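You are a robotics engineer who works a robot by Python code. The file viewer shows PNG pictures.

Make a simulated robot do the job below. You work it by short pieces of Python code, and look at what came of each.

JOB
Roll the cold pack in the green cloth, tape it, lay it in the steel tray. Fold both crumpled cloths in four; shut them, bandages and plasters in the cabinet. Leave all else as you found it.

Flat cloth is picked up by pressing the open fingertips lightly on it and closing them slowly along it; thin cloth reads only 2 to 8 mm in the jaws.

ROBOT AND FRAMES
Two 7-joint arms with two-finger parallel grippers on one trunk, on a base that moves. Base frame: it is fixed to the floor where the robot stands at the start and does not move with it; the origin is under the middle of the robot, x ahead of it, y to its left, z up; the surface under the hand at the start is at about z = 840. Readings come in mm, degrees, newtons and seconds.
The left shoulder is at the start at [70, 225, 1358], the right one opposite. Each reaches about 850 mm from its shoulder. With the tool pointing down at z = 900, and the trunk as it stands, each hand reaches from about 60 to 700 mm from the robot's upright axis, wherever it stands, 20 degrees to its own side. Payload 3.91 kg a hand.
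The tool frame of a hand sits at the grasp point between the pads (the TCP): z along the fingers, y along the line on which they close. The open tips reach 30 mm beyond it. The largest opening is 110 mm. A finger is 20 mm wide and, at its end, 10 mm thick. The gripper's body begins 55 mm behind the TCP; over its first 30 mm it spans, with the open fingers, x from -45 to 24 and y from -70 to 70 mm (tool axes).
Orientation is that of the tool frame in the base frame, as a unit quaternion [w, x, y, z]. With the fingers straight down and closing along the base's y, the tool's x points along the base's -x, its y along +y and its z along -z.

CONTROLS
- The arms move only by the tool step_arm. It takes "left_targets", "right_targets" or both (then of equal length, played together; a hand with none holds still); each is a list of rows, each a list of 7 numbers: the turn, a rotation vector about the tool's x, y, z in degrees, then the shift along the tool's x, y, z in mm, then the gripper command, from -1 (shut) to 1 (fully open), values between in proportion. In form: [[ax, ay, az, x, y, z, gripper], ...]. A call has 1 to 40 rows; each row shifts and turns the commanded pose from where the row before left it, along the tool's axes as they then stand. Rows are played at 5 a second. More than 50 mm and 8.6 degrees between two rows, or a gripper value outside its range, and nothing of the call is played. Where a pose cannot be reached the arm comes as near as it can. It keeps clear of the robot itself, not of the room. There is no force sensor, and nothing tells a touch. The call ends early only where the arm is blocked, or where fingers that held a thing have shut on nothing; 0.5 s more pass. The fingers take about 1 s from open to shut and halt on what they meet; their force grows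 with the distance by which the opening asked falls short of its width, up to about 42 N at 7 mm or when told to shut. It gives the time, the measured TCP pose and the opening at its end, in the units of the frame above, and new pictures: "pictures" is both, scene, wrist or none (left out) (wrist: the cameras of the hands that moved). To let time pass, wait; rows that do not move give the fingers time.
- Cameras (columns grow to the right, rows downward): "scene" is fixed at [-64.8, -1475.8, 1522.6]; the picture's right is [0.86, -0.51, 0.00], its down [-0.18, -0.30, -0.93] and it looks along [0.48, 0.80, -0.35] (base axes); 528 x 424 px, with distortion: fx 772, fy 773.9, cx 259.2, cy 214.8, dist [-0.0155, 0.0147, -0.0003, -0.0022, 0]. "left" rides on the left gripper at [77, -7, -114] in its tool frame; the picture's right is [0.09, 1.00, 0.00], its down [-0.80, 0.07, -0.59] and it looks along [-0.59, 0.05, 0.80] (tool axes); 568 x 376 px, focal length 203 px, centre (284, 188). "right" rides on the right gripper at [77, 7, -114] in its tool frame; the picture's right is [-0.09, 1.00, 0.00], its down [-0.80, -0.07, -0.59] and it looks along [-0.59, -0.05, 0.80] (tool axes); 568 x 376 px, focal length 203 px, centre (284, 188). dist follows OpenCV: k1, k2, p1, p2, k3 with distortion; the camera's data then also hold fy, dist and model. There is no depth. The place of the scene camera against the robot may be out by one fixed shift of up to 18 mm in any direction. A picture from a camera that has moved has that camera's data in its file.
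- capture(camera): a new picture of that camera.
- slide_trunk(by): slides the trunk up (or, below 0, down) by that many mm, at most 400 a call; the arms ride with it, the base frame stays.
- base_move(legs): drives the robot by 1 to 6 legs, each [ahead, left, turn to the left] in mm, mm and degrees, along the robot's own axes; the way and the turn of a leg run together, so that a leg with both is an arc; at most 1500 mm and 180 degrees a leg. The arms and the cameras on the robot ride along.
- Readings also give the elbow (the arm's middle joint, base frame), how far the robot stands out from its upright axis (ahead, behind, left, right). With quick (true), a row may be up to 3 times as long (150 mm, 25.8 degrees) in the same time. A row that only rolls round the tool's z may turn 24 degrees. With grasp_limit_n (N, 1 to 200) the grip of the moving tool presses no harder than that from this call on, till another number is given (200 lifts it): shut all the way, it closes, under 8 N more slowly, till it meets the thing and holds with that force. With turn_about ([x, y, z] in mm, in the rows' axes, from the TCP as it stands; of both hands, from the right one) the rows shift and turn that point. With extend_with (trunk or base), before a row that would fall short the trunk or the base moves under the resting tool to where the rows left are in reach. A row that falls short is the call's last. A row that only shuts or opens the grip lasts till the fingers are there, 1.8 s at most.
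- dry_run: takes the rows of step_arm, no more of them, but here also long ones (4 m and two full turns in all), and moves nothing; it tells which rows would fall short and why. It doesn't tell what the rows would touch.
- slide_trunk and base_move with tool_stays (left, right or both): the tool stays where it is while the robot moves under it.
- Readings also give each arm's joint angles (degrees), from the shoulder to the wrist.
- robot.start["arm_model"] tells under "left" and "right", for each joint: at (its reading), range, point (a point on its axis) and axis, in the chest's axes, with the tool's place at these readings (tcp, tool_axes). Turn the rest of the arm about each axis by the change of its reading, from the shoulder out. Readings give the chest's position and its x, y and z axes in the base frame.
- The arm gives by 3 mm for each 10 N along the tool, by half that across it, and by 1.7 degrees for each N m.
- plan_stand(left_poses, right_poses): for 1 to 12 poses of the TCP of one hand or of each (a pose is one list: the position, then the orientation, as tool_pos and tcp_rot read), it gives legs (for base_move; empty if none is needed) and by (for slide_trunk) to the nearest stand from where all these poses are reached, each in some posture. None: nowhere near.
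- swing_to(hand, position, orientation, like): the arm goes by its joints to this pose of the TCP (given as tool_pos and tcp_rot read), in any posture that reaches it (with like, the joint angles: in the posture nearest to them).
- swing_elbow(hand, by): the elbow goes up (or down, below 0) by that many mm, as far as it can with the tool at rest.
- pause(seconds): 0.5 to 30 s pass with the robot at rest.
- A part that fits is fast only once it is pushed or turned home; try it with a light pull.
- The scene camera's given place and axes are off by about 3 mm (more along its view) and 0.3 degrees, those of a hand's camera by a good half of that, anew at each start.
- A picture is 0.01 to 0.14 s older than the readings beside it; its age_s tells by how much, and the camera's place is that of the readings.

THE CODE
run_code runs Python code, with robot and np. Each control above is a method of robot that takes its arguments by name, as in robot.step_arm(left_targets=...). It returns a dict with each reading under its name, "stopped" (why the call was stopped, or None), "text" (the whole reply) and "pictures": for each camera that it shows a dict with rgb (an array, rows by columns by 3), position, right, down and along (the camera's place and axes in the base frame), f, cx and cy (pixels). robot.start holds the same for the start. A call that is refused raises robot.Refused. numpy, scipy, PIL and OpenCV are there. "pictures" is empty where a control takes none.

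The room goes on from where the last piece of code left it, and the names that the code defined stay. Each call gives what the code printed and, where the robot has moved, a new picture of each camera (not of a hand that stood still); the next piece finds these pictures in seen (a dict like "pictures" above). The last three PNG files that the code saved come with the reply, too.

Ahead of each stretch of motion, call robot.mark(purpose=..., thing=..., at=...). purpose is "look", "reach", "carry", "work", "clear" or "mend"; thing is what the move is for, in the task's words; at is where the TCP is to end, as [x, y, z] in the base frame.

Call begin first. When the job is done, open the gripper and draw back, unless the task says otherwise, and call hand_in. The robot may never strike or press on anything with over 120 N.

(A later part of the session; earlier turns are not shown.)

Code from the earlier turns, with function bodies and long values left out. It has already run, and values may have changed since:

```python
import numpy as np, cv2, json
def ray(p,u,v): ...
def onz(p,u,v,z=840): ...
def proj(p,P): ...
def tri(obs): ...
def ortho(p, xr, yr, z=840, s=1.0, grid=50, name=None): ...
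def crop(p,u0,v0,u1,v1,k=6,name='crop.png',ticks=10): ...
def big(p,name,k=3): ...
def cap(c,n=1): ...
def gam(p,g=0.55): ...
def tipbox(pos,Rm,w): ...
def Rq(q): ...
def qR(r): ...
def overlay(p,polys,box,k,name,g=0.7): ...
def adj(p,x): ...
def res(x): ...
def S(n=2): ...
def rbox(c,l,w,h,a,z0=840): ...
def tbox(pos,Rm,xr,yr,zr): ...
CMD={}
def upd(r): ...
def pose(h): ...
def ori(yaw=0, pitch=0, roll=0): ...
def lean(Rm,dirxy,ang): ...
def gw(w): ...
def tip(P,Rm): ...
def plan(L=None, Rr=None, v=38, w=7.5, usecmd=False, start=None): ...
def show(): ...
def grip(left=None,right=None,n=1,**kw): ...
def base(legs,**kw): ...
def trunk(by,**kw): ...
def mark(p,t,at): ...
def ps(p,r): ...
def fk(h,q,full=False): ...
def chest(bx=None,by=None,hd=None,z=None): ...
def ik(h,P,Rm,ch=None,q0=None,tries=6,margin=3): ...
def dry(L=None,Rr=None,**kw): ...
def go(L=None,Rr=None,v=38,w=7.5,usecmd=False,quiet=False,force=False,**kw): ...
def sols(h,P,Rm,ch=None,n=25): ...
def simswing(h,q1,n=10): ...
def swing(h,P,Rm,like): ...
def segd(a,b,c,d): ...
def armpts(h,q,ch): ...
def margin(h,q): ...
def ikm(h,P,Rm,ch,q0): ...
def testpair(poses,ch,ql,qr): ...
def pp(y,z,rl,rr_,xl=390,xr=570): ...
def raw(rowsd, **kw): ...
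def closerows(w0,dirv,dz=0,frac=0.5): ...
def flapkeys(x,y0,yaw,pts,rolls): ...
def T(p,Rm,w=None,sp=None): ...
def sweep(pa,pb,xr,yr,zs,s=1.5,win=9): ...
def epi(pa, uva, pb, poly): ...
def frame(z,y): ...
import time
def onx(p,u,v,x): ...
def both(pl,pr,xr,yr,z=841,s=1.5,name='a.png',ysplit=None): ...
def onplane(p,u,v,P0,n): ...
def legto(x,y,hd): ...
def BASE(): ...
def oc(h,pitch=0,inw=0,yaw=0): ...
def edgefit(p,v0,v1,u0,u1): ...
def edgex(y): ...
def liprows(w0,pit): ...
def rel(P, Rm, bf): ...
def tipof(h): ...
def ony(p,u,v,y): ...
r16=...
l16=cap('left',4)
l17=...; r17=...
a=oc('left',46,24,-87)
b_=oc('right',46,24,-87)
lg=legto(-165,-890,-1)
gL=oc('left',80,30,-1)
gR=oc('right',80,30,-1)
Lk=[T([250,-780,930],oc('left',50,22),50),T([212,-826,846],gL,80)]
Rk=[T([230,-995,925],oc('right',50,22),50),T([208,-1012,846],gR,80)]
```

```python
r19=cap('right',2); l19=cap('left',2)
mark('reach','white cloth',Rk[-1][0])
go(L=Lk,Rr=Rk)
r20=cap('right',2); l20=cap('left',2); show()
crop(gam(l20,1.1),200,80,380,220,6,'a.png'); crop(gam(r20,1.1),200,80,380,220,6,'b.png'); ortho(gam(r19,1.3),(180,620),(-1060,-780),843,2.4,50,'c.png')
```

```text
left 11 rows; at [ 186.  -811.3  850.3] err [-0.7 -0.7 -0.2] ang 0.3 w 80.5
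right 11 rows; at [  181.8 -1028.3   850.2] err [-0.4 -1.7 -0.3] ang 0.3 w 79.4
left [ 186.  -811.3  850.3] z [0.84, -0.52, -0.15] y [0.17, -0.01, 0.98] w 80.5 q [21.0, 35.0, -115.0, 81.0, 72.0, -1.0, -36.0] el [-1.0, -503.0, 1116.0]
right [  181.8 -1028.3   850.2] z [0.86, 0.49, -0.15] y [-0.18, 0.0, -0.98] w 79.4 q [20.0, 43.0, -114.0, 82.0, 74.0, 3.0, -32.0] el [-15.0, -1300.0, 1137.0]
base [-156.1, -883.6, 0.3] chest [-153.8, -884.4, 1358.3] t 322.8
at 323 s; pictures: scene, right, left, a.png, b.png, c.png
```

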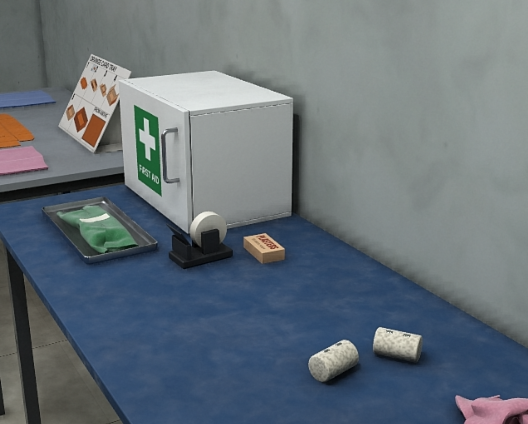

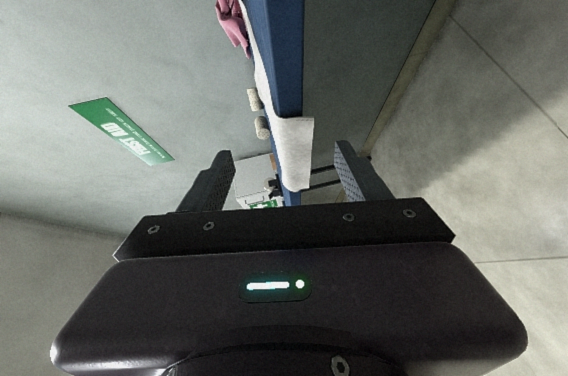

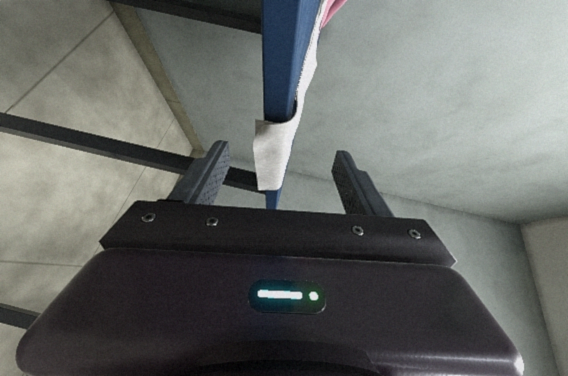

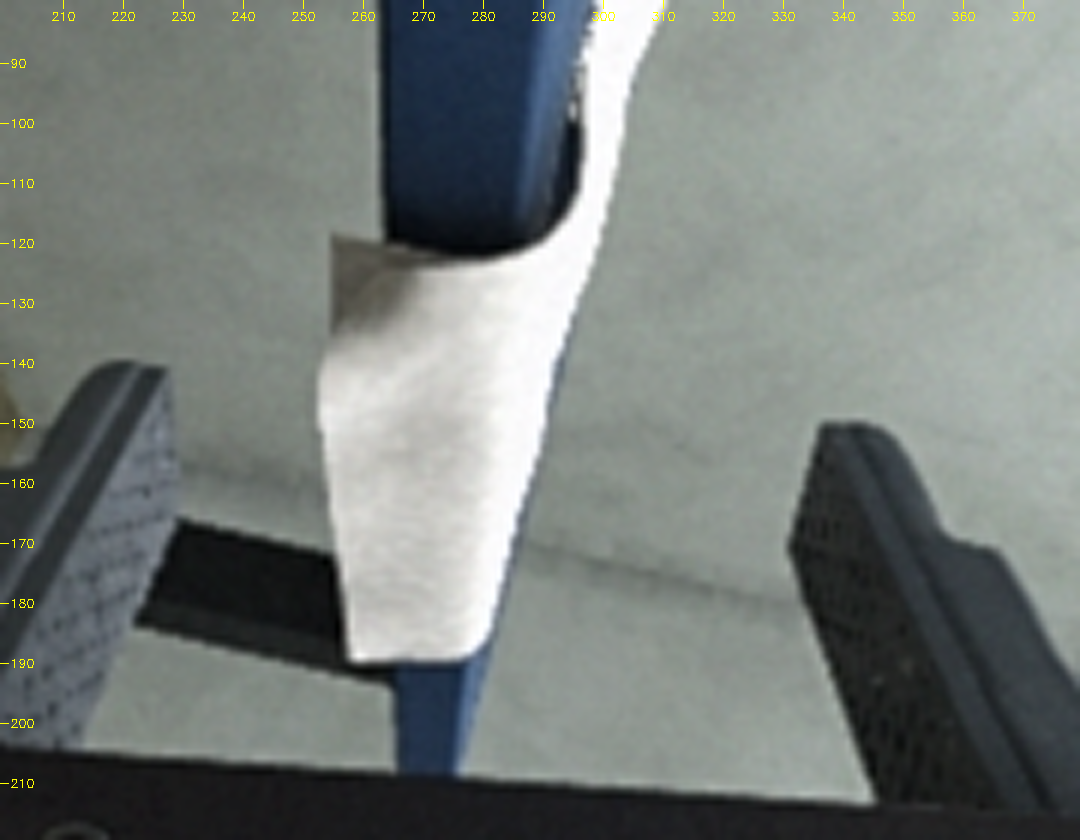

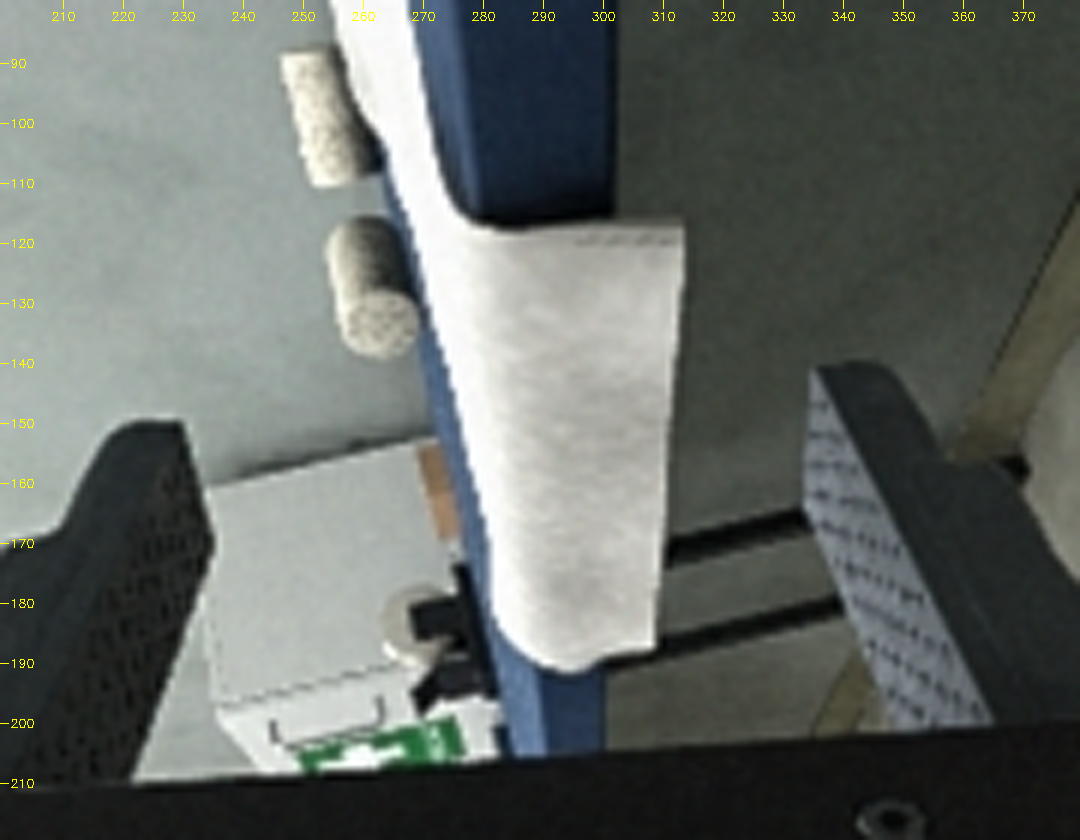

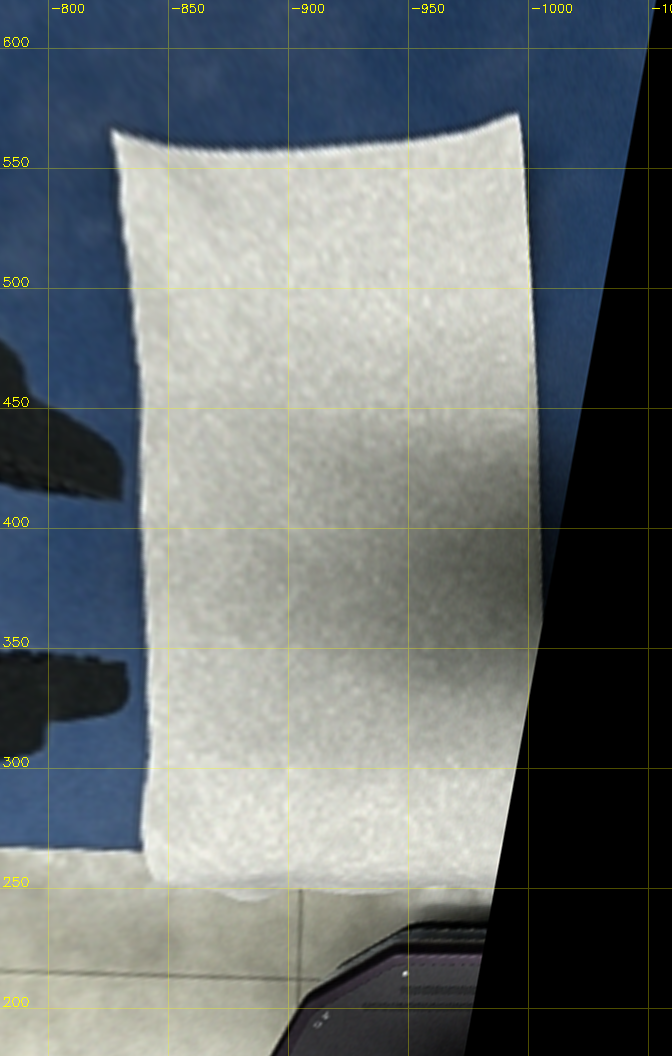

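```python
print('Lc',tri([(l20,254.7,119),(r20,308.5,187)]),'Rc',tri([(r20,313,117),(l20,257.7,189.5)]))
print('Lbend',tri([(l20,278,123),(r20,294,191)]))
for p,uvs in((l20,[(263,85),(263.5,118),(265,200),(289.5,85),(286,110)]),(r20,[(302,85),(301.5,113),(300,200),(277,85),(279,110)])):
    print([onplane(p,*uv,[265.5,-700,0],[1,-0.019,0]).round(1).tolist() for uv in uvs])
print(edgefit(r19,150,195,345,362).round(1).tolist())
print(edgefit(l19,100,195,150,230).round(1).tolist()[-6:])
```

```text
Lc (array([ 252.8, -839.3,  809. ]), [array([ 0.2, -0. ]), array([0.1, 0. ])]) Rc (array([  248.1, -1004.6,   807.8]), [array([3.9, 0.2]), array([ 2.2, -0.2])])
Lbend (array([ 252.6, -837. ,  832.8]), [array([1.7, 0.2]), array([ 0.9, -0.1])])
[[263.4, -809.0, 814.8], [262.7, -847.0, 814.4], [258.2, -1084.7, 812.4], [263.5, -803.5, 836.6], [263.0, -830.1, 835.9]]
[[259.2, -1033.2, 819.1], [259.8, -1002.0, 819.4], [264.4, -756.6, 821.5], [259.1, -1038.5, 839.5], [259.6, -1012.2, 840.5]]
[[266.5, -814.1], [266.2, -802.7], [267.1, -790.8], [266.9, -778.3], [267.7, -765.2], [267.6, -751.3], [268.5, -736.6], [268.3, -721.2]]
[[264.9, -737.9], [264.5, -750.0], [264.0, -762.8], [263.5, -776.3], [263.9, -790.8], [262.2, -805.6]]
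at 323 s; pictures: none, as the robot has not moved
```

```python
def lowtip(h,xl,y,zl,Rm,w,sp=None):
    # key for which the lower finger's tip (inner face) is at xl,y,zl
    c=Rm.apply([0,1,0]); c=c if c[2]>0 else -c
    return T(np.array([xl,y,zl])+c*w/2,Rm,w,sp)
xl=edgex(-856); xr=edgex(-987)
Lk=[lowtip('left',xl-38,-836,799.5,gL,88,14),lowtip('left',xl+12,-856,799.5,gL,88,16),lowtip('left',xl+8,-856,809.5,gL,88,7),lowtip('left',xl-8.5,-856,813,gL,88,7),lowtip('left',xl-9,-856,820,gL,88,7)]
Rk=[lowtip('right',xr-38,-1007,799.5,gR,88,14),lowtip('right',xr+12,-987,799.5,gR,88,16),lowtip('right',xr+8,-987,809.5,gR,88,7),lowtip('right',xr-8.5,-987,813,gR,88,7),lowtip('right',xr-9,-987,820,gR,88,7)]
mark('reach','white cloth',Rk[-1][0])
go(L=Lk,Rr=Rk)
r21=cap('right',2); l21=cap('left',2)
crop(gam(l21,1.0),190,100,350,220,6,'a.png'); crop(gam(r21,1.0),220,100,380,220,6,'b.png')
```

```text
left 12 rows; at [ 235.6 -840.8  868.1] err [-0.3 -0.1  0.3] ang 0.3 w 88.5
right 12 rows; at [  232.7 -1001.3   867.8] err [-0.1  0.4 -0. ] ang 0.3 w 86.4
at 326 s; pictures: scene, right, left, a.png, b.png
```

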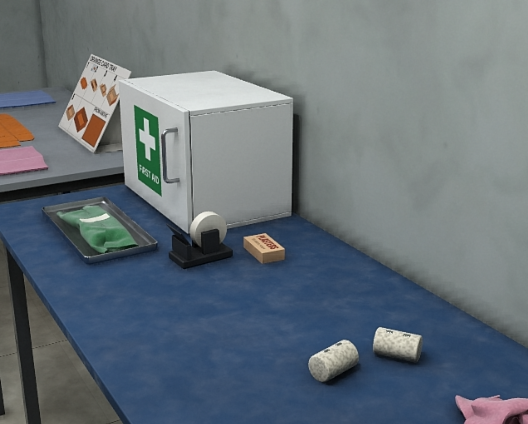

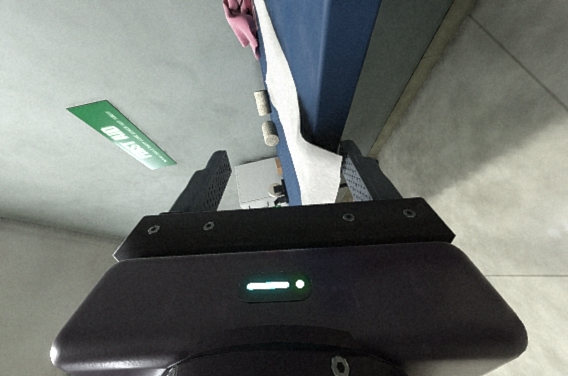

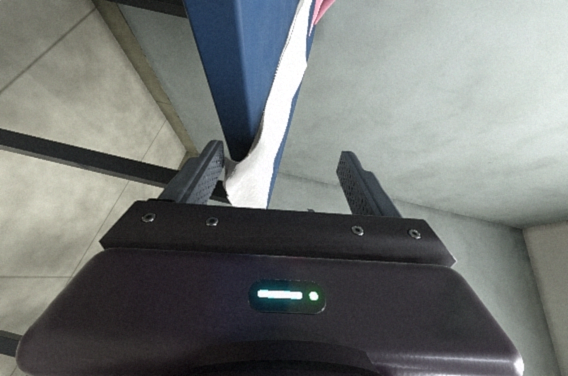

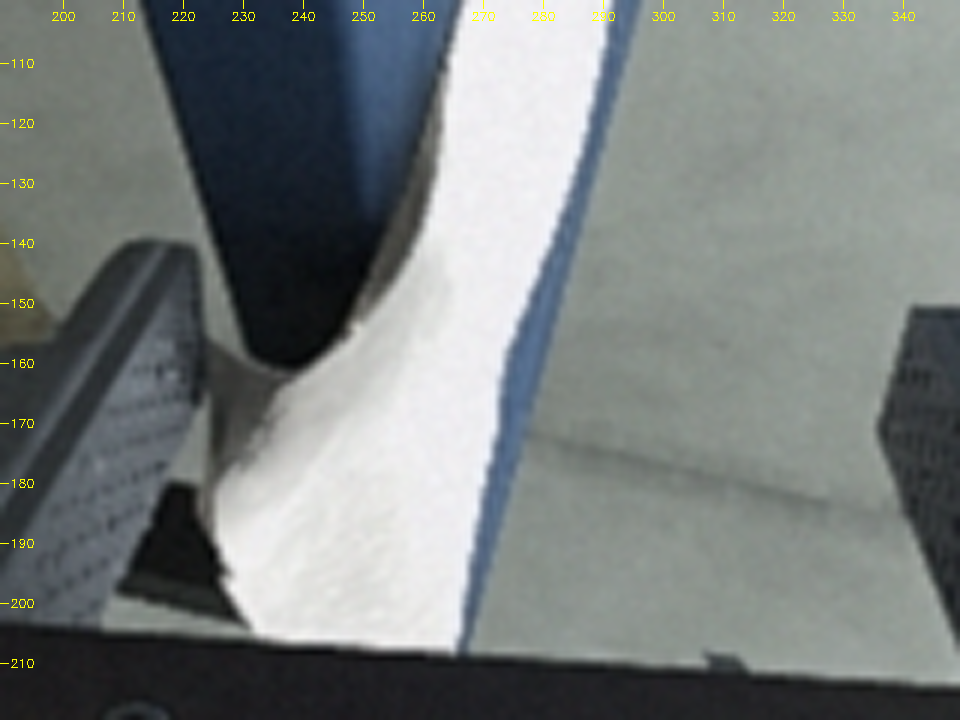

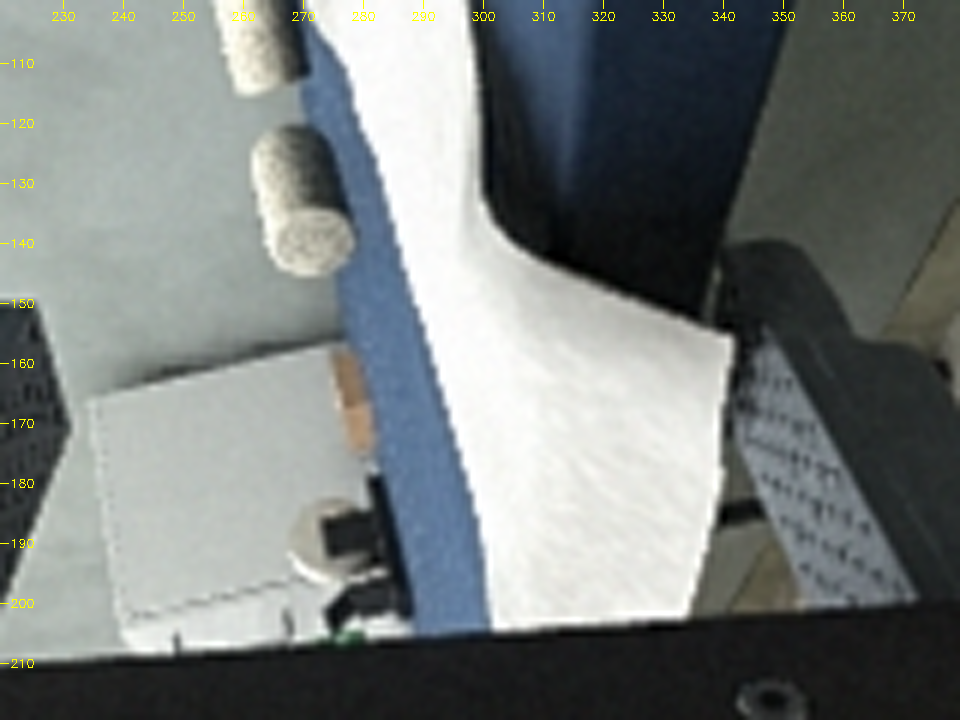

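```python
for h,p,uvs,y in(('left',l21,[(224,156),(237,162),(250,153),(259,141)],-840),('right',r21,[(341.5,156),(320,147),(302,138)],-1004)):
    P,Q=pose(h)
    for uv in uvs:
        X=ony(p,*uv,y); print(h,uv,X.round(1),'tool',Q.inv().apply(X-P).round(1))
    s=-1 if h=='left' else 1
    print(proj(p,P+Q.apply([[10,s*44,30],[0,s*44,30],[-10,s*44,30],[0,s*44,15]])).round(1).tolist())
crop(gam(l21,0.6),200,125,270,210,12,'a.png',5); crop(gam(r21,0.6),300,125,370,210,12,'b.png',5)
```

```text
left (224, 156) [ 242.  -840.   823.9] tool [  7.7 -42.4  11.7]
left (237, 162) [ 239.7 -840.   833.9] tool [  5.7 -32.9   8.3]
left (250, 153) [ 248.9 -840.   840.4] tool [  9.8 -24.9  15. ]
left (259, 141) [ 260.3 -840.   843.8] tool [ 15.3 -19.6  24.1]
[[227.3, 141.8], [228.3, 153.7], [229.2, 164.8], [223.8, 163.2]]
right (341.5, 156) [  238.5 -1004.    827.9] tool [ 8.5 38.3  9.5]
right (320, 147) [  249.4 -1004.    839.8] tool [12.7 24.8 17.2]
right (302, 138) [  260.4 -1004.    849.9] tool [17.1 12.9 25.2]
[[343.1, 140.9], [342.0, 152.9], [341.0, 164.0], [346.8, 162.3]]
at 326 s; pictures: a.png, b.png
```

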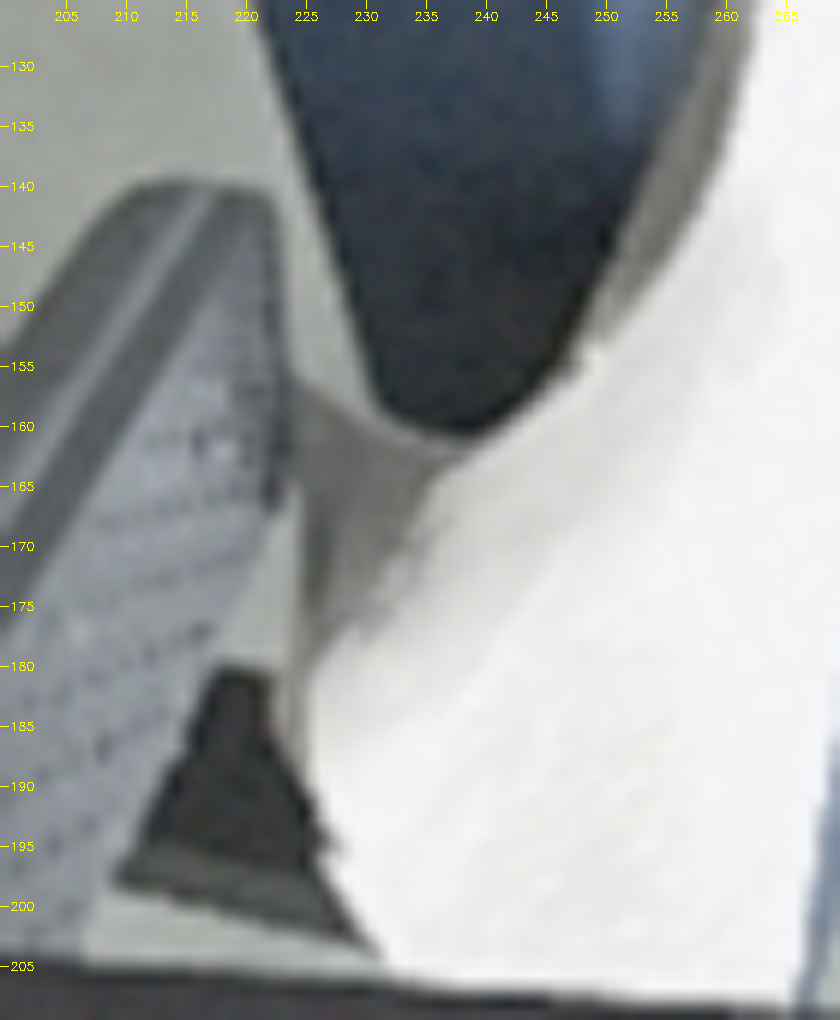

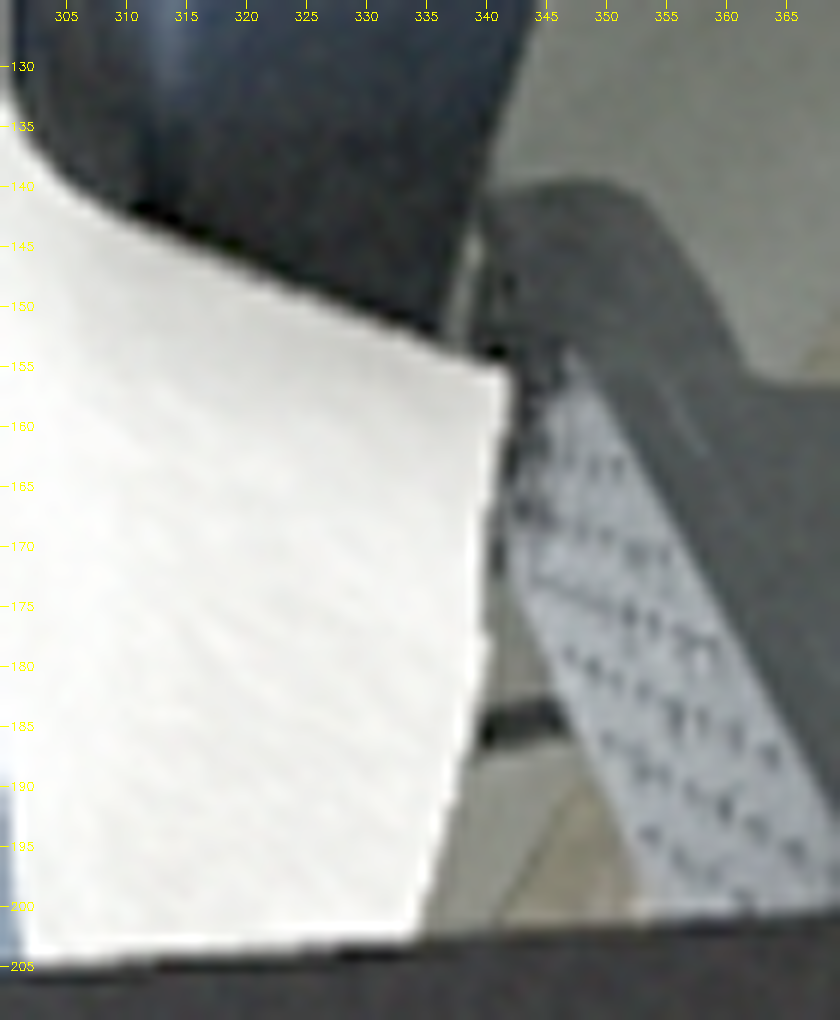

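```python
rows=[(np.array([dx,0,0.]),w) for dx,w in((-4,82),(-5,74),(-3,66),(0,58),(3,50),(4,44),(2,44),(0,44))]
raw({'left':rows,'right':rows},grasp_limit_n=200)
r21=cap('right',2); l21=cap('left',2)
crop(gam(l21,0.8),210,110,340,220,7,'a.png'); crop(gam(r21,0.8),230,110,360,220,7,'b.png')
```

```text
None [('left', array([ 233.5, -840.5,  867.8]), 44.4), ('right', array([  229.9, -1001.1,   868.6]), 43.8)]
at 328 s; pictures: scene, right, left, a.png, b.png
```

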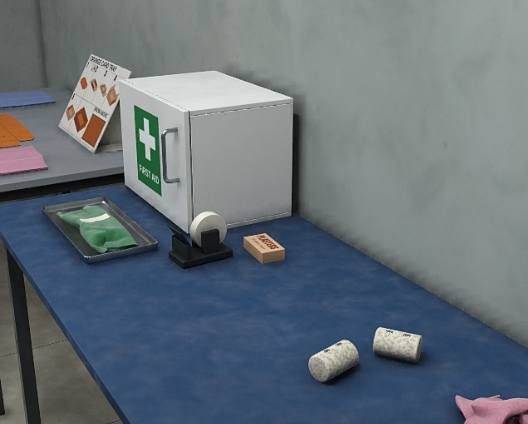

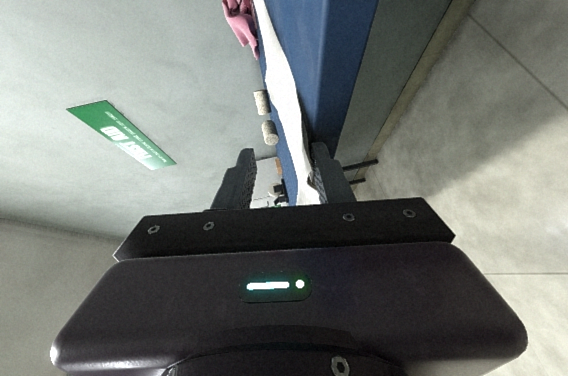

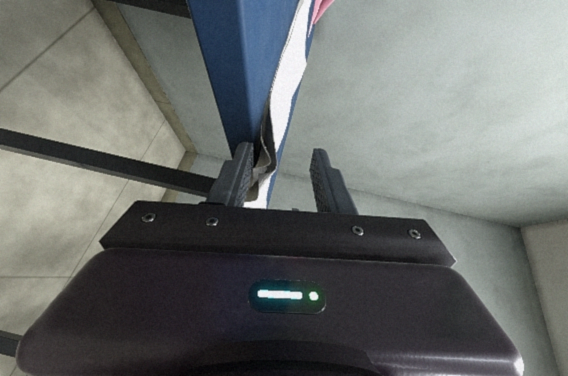

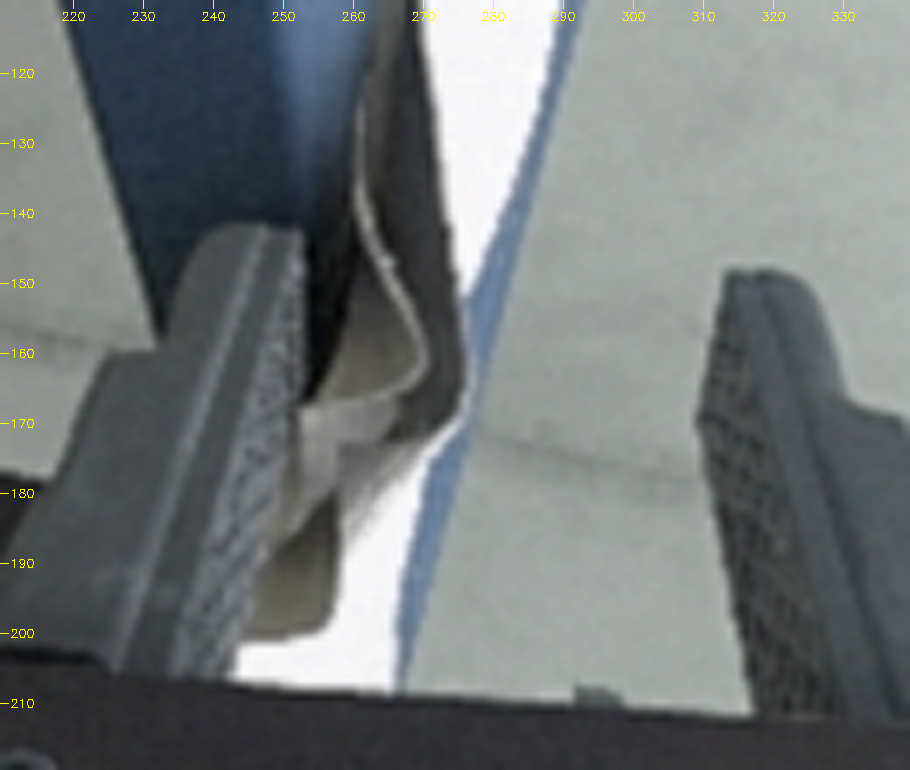

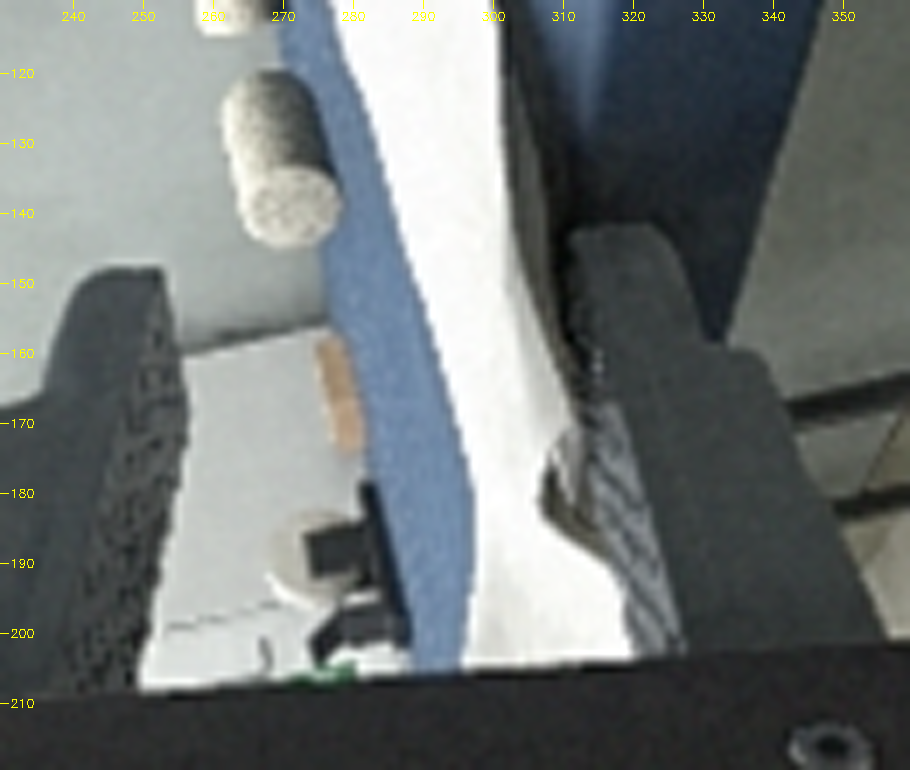

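```python
P,Q=pose('left')
for y in(-840,-848,-856):
    print(y,[(ony(l21,*uv,y).round().tolist(),Q.inv().apply(ony(l21,*uv,y)-P).round().tolist()) for uv in [(261,135),(270,160),(252,168),(276,166),(258,174)]])
print(proj(l21,P+Q.apply([[10,-22,30],[-10,-22,30],[-10,-22,15],[-10,-22,0],[10,-22,0]])).round(1).tolist())
crop(gam(r21,0.5),285,160,330,215,16,'a.png',5)
```

```text
-840 [([264.0, -840.0, 843.0], [18.0, -19.0, 29.0]), ([245.0, -840.0, 855.0], [7.0, -11.0, 11.0]), ([236.0, -840.0, 845.0], [4.0, -23.0, 5.0]), ([242.0, -840.0, 860.0], [5.0, -6.0, 8.0]), ([232.0, -840.0, 850.0], [1.0, -18.0, 2.0])]
-848 [([270.0, -848.0, 842.0], [14.0, -20.0, 38.0]), ([250.0, -848.0, 854.0], [3.0, -11.0, 19.0]), ([240.0, -848.0, 843.0], [-1.0, -24.0, 13.0]), ([246.0, -848.0, 859.0], [1.0, -6.0, 15.0]), ([236.0, -848.0, 848.0], [-3.0, -19.0, 9.0])]
-856 [([275.0, -856.0, 840.0], [10.0, -20.0, 47.0]), ([254.0, -856.0, 853.0], [-1.0, -11.0, 28.0]), ([244.0, -856.0, 841.0], [-6.0, -25.0, 21.0]), ([250.0, -856.0, 859.0], [-4.0, -6.0, 23.0]), ([240.0, -856.0, 847.0], [-8.0, -19.0, 16.0])]
[[256.8, 144.1], [256.6, 166.7], [254.5, 176.7], [251.9, 188.5], [251.8, 163.6]]
at 328 s; pictures: a.png
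```

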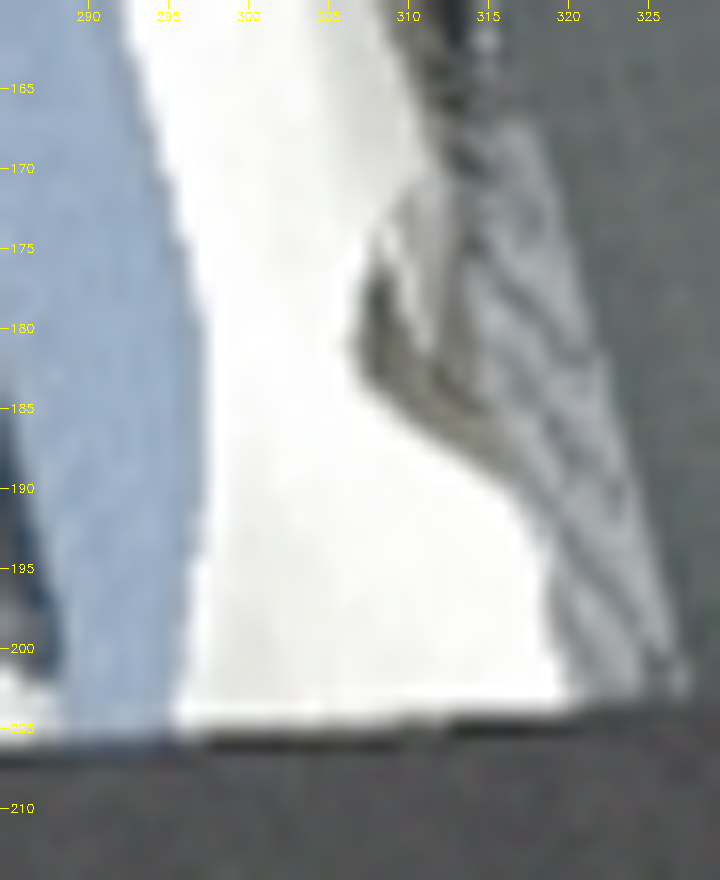

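```python
Lr=[(np.array(d,float),w) for d,w in(([-5,0,0],40),([0,0,-3],30),([0,0,-4],20),([0,0,-4],10),([0,0,0],0),([0,0,0],0),([0,0,0],0),([0,0,0],0))]
Rr_=[(np.array([0,0,d[2]]),w) for d,w in Lr]
raw({'left':Lr,'right':Rr_},grasp_limit_n=25)
time.sleep(0.6)
r21=cap('right',1); l21=cap('left',1)
crop(gam(l21,0.8),210,110,340,220,7,'a.png'); crop(gam(r21,0.8),230,110,360,220,7,'b.png')
```

```text
None [('left', array([ 228.4, -840.4,  857.1]), 2.1), ('right', array([  229.4, -1001.5,   856.9]), 2.4)]
at 330 s; pictures: scene, right, left, a.png, b.png
```

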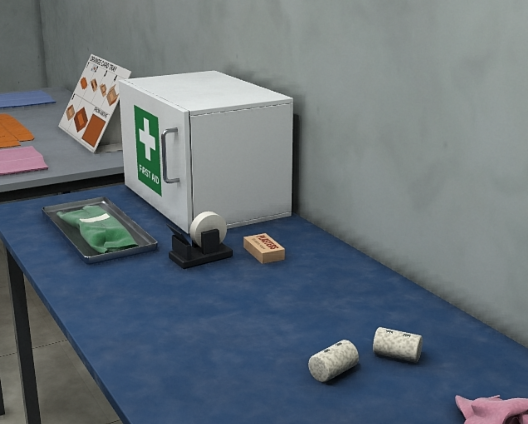

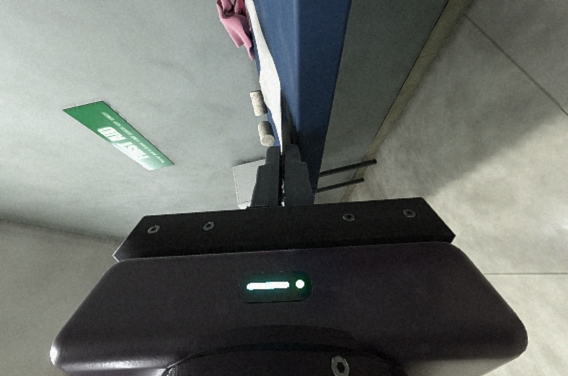

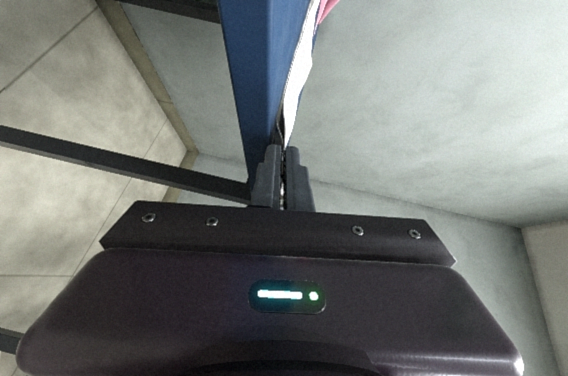

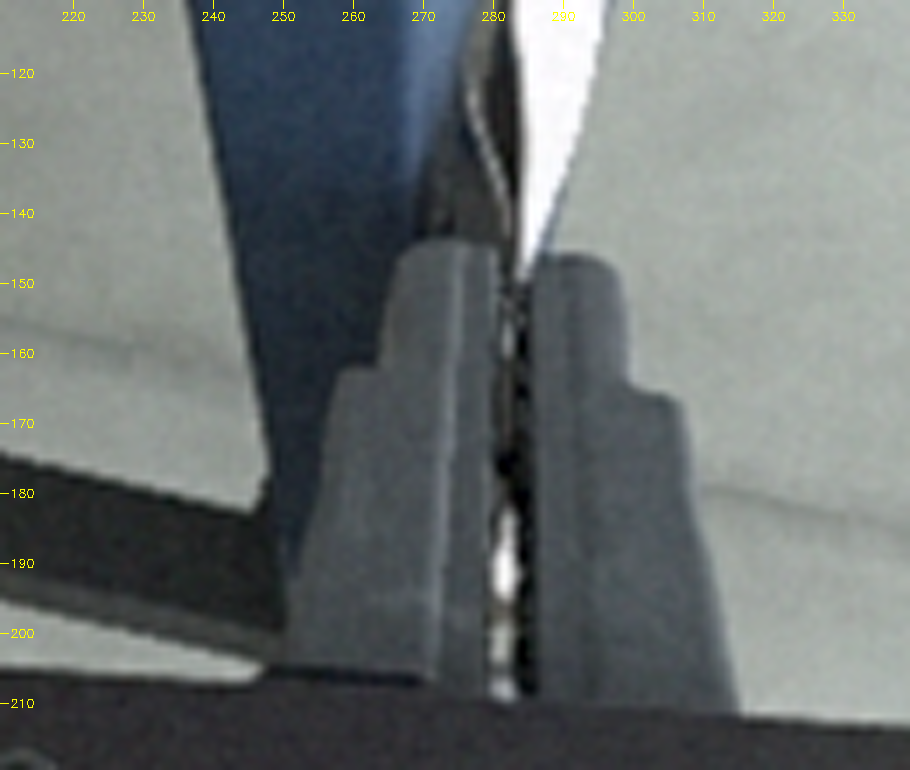

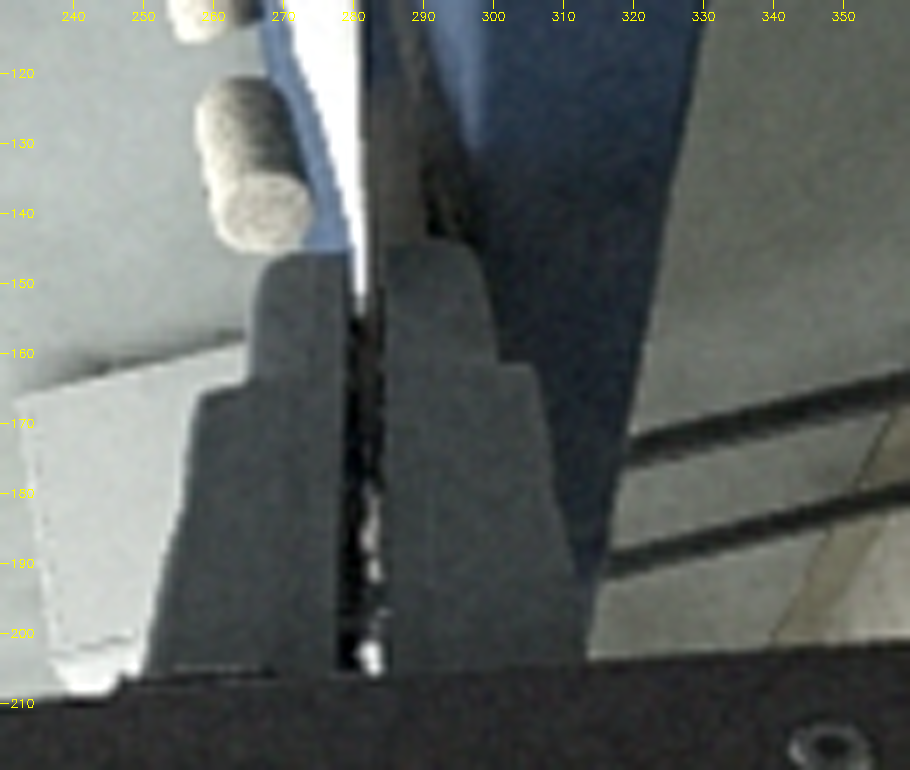

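```python
Lk=[T([228,-856,885],oc('left',68,30,-1),0,18),T([185,-856,945],oc('left',48,30,-1),0),T([185,-856,990],oc('left',32,28,-1),0,16)]
Rk=[T([229,-987,885],oc('right',68,30,-1),0,18),T([185,-987,945],oc('right',48,30,-1),0),T([185,-987,990],oc('right',32,28,-1),0,16)]
if dry(L=Lk,Rr=Rk,v=22):
    mark('work','white cloth',Rk[-1][0])
    go(L=Lk,Rr=Rk,v=22)
    time.sleep(0.7)
    r22=cap('right',2); l22=cap('left',2); show()
    big(gam(l22,1.1),'a.png',2); big(gam(r22,1.1),'b.png',2)
```

```text
11 rows: every row is in reach
left 11 rows; at [ 170.9 -841.6 1013.2] err [-0.3  0.1  0.7] ang 0.4 w 2.1
right 11 rows; at [  170.4 -1000.4  1012.7] err [-0.3  0.4  0.2] ang 0.4 w 2.4
left [ 170.9 -841.6 1013.2] z [0.46, -0.48, -0.75] y [0.85, -0.01, 0.53] w 2.1 q [51.0, 60.0, -98.0, 138.0, -14.0, -47.0, 19.0] el [40.0, -408.0, 1253.0]
right [  170.4 -1000.4  1012.7] z [0.48, 0.46, -0.75] y [-0.85, 0.02, -0.53] w 2.4 q [49.0, 78.0, -98.0, 142.0, -8.0, -35.0, 11.0] el [-27.0, -1399.0, 1303.0]
base [-156.1, -883.6, 0.3] chest [-153.3, -884.5, 1358.4] t 333.2
at 333 s; pictures: scene, right, left, a.png, b.png
```

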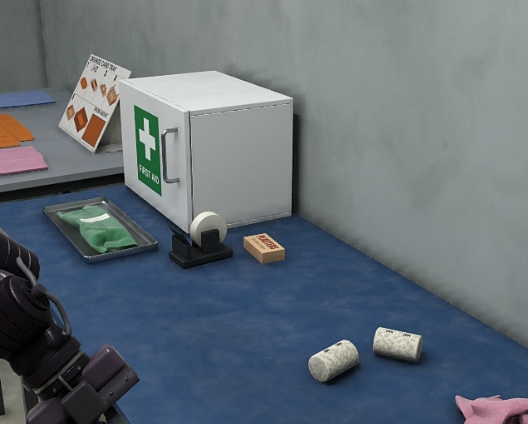

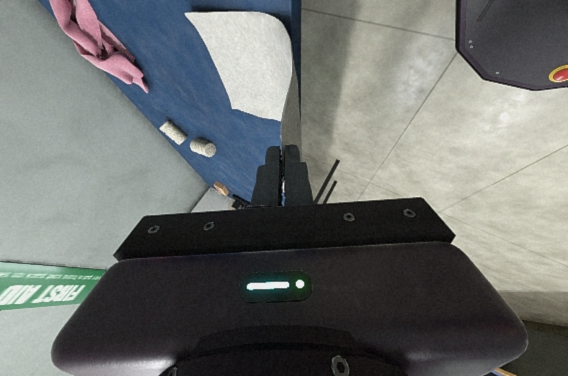

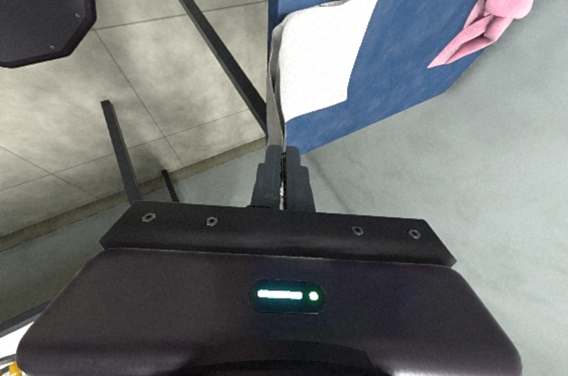

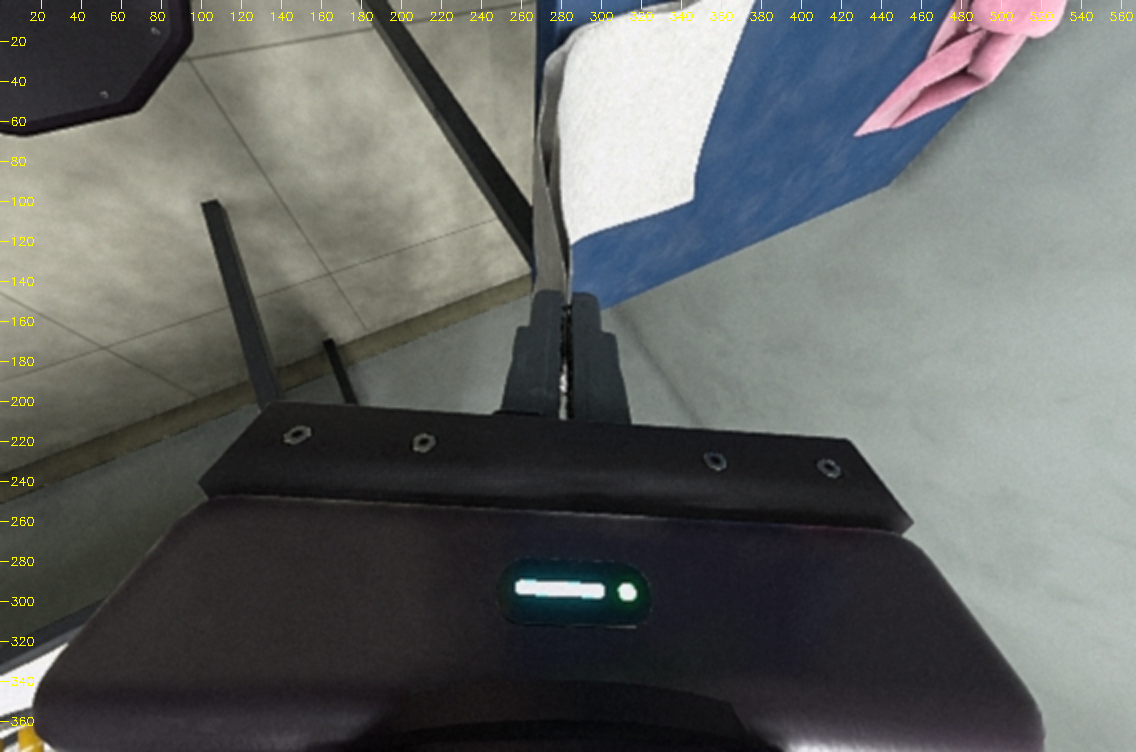

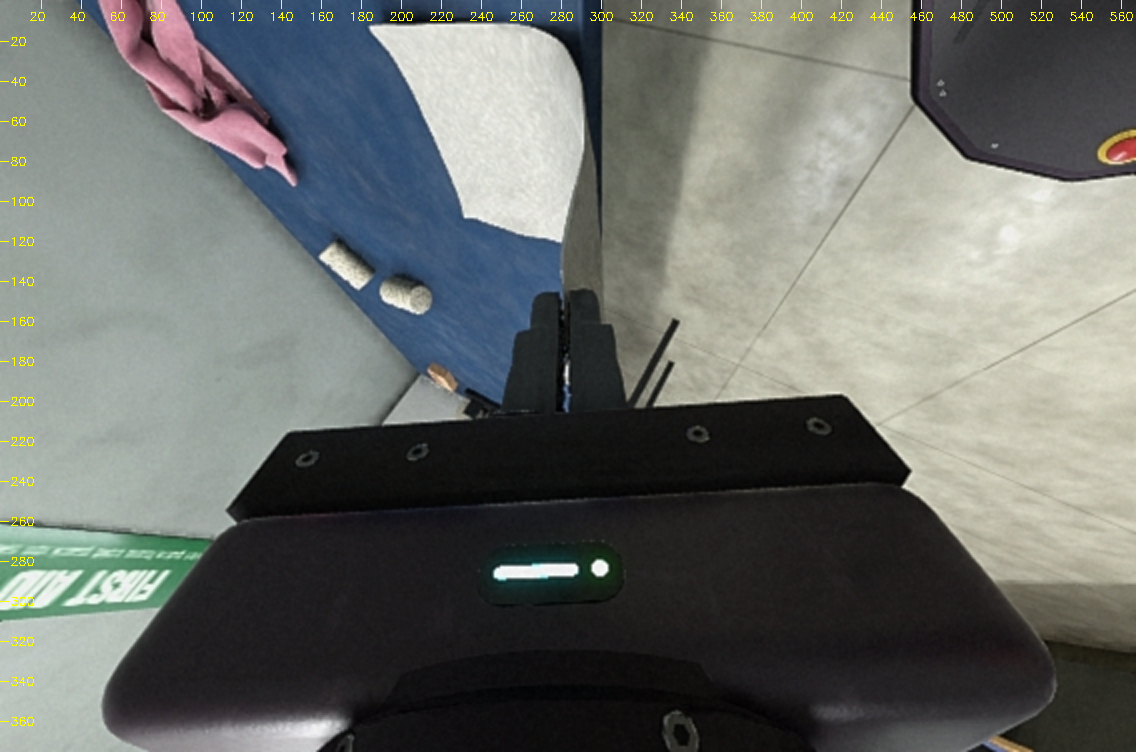

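```python
print(tri([(r22,184,12.5),(l22,346,98)]))
for uv in [(184,12.5),(205,42),(220,75),(231,107),(250,12),(260,117)]: print(uv,onz(r22,*uv,844))
for uv in [(346,98),(350,72),(362,36),(377,0),(310,110),(320,6)]: print(uv,onz(l22,*uv,844))
```

```text
(array([ 416.1, -994.2,  852. ]), [array([ 1.7, -0.5]), array([1.1, 0.4])])
(184, 12.5) [ 430.9 -988.4  844. ]
(205, 42) [ 412.4 -953.8  844. ]
(220, 75) [ 408.7 -901.2  844. ]
(231, 107) [ 414.7 -828.8  844. ]
(250, 12) [  313.3 -1004.    844. ]
(260, 117) [ 341.6 -831.2  844. ]
(346, 98) [  422.7 -1002.    844. ]
(350, 72) [ 405.  -941.5  844. ]
(362, 36) [ 401.1 -884.7  844. ]
(377, 0) [ 403.8 -843.6  844. ]
(310, 110) [ 335.1 -996.4  844. ]
(320, 6) [ 313.3 -836.   844. ]
at 333 s; pictures: none, as the robot has not moved
```

```python
Lk=[T([187,-856,1009],oc('left',26,28,-1),0,12),T([255,-854,1000],oc('left',12,28,-1),0),T([325,-851,945],oc('left',-4,26,-1),0),T([357,-849,868],oc('left',-14,25,-1),0,14)]
Rk=[T([187,-987,1009],oc('right',26,28,-1),0,12),T([256,-985,1000],oc('right',12,28,-1),0),T([328,-982,945],oc('right',-4,26,-1),0),T([362,-980,868],oc('right',-14,25,-1),0,14)]
if dry(L=Lk,Rr=Rk,v=22):
    mark('work','white cloth',Rk[-1][0])
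    go(L=Lk,Rr=Rk,v=22)
    time.sleep(0.7)
    r23=cap('right',2); l23=cap('left',2); show()
    crop(gam(l23,1.1),100,0,420,220,3,'a.png',20); crop(gam(r23,1.1),150,0,470,220,3,'b.png',20)
```

```text
17 rows: every row is in reach
left 17 rows; at [ 364.9 -837.8  892.8] err [ 1.1 -1.4 -1.6] ang 0.3 w 2.1
right 17 rows; at [ 369.2 -991.7  894.4] err [0.8 1.1 0. ] ang 0.5 w 2.4
left [ 364.9 -837.8  892.8] z [-0.23, -0.42, -0.88] y [0.97, -0.02, -0.24] w 2.1 q [67.0, 15.0, -92.0, 49.0, -67.0, 17.0, 34.0] el [184.0, -601.0, 1241.0]
right [ 369.2 -991.7  894.4] z [-0.21, 0.43, -0.88] y [-0.97, 0.01, 0.23] w 2.4 q [68.0, 24.0, -95.0, 54.0, -65.0, 20.0, 34.0] el [176.0, -1210.0, 1252.0]
base [-156.1, -883.6, 0.3] chest [-149.3, -884.5, 1358.0] t 337.6
at 338 s; pictures: scene, right, left, a.png, b.png
```

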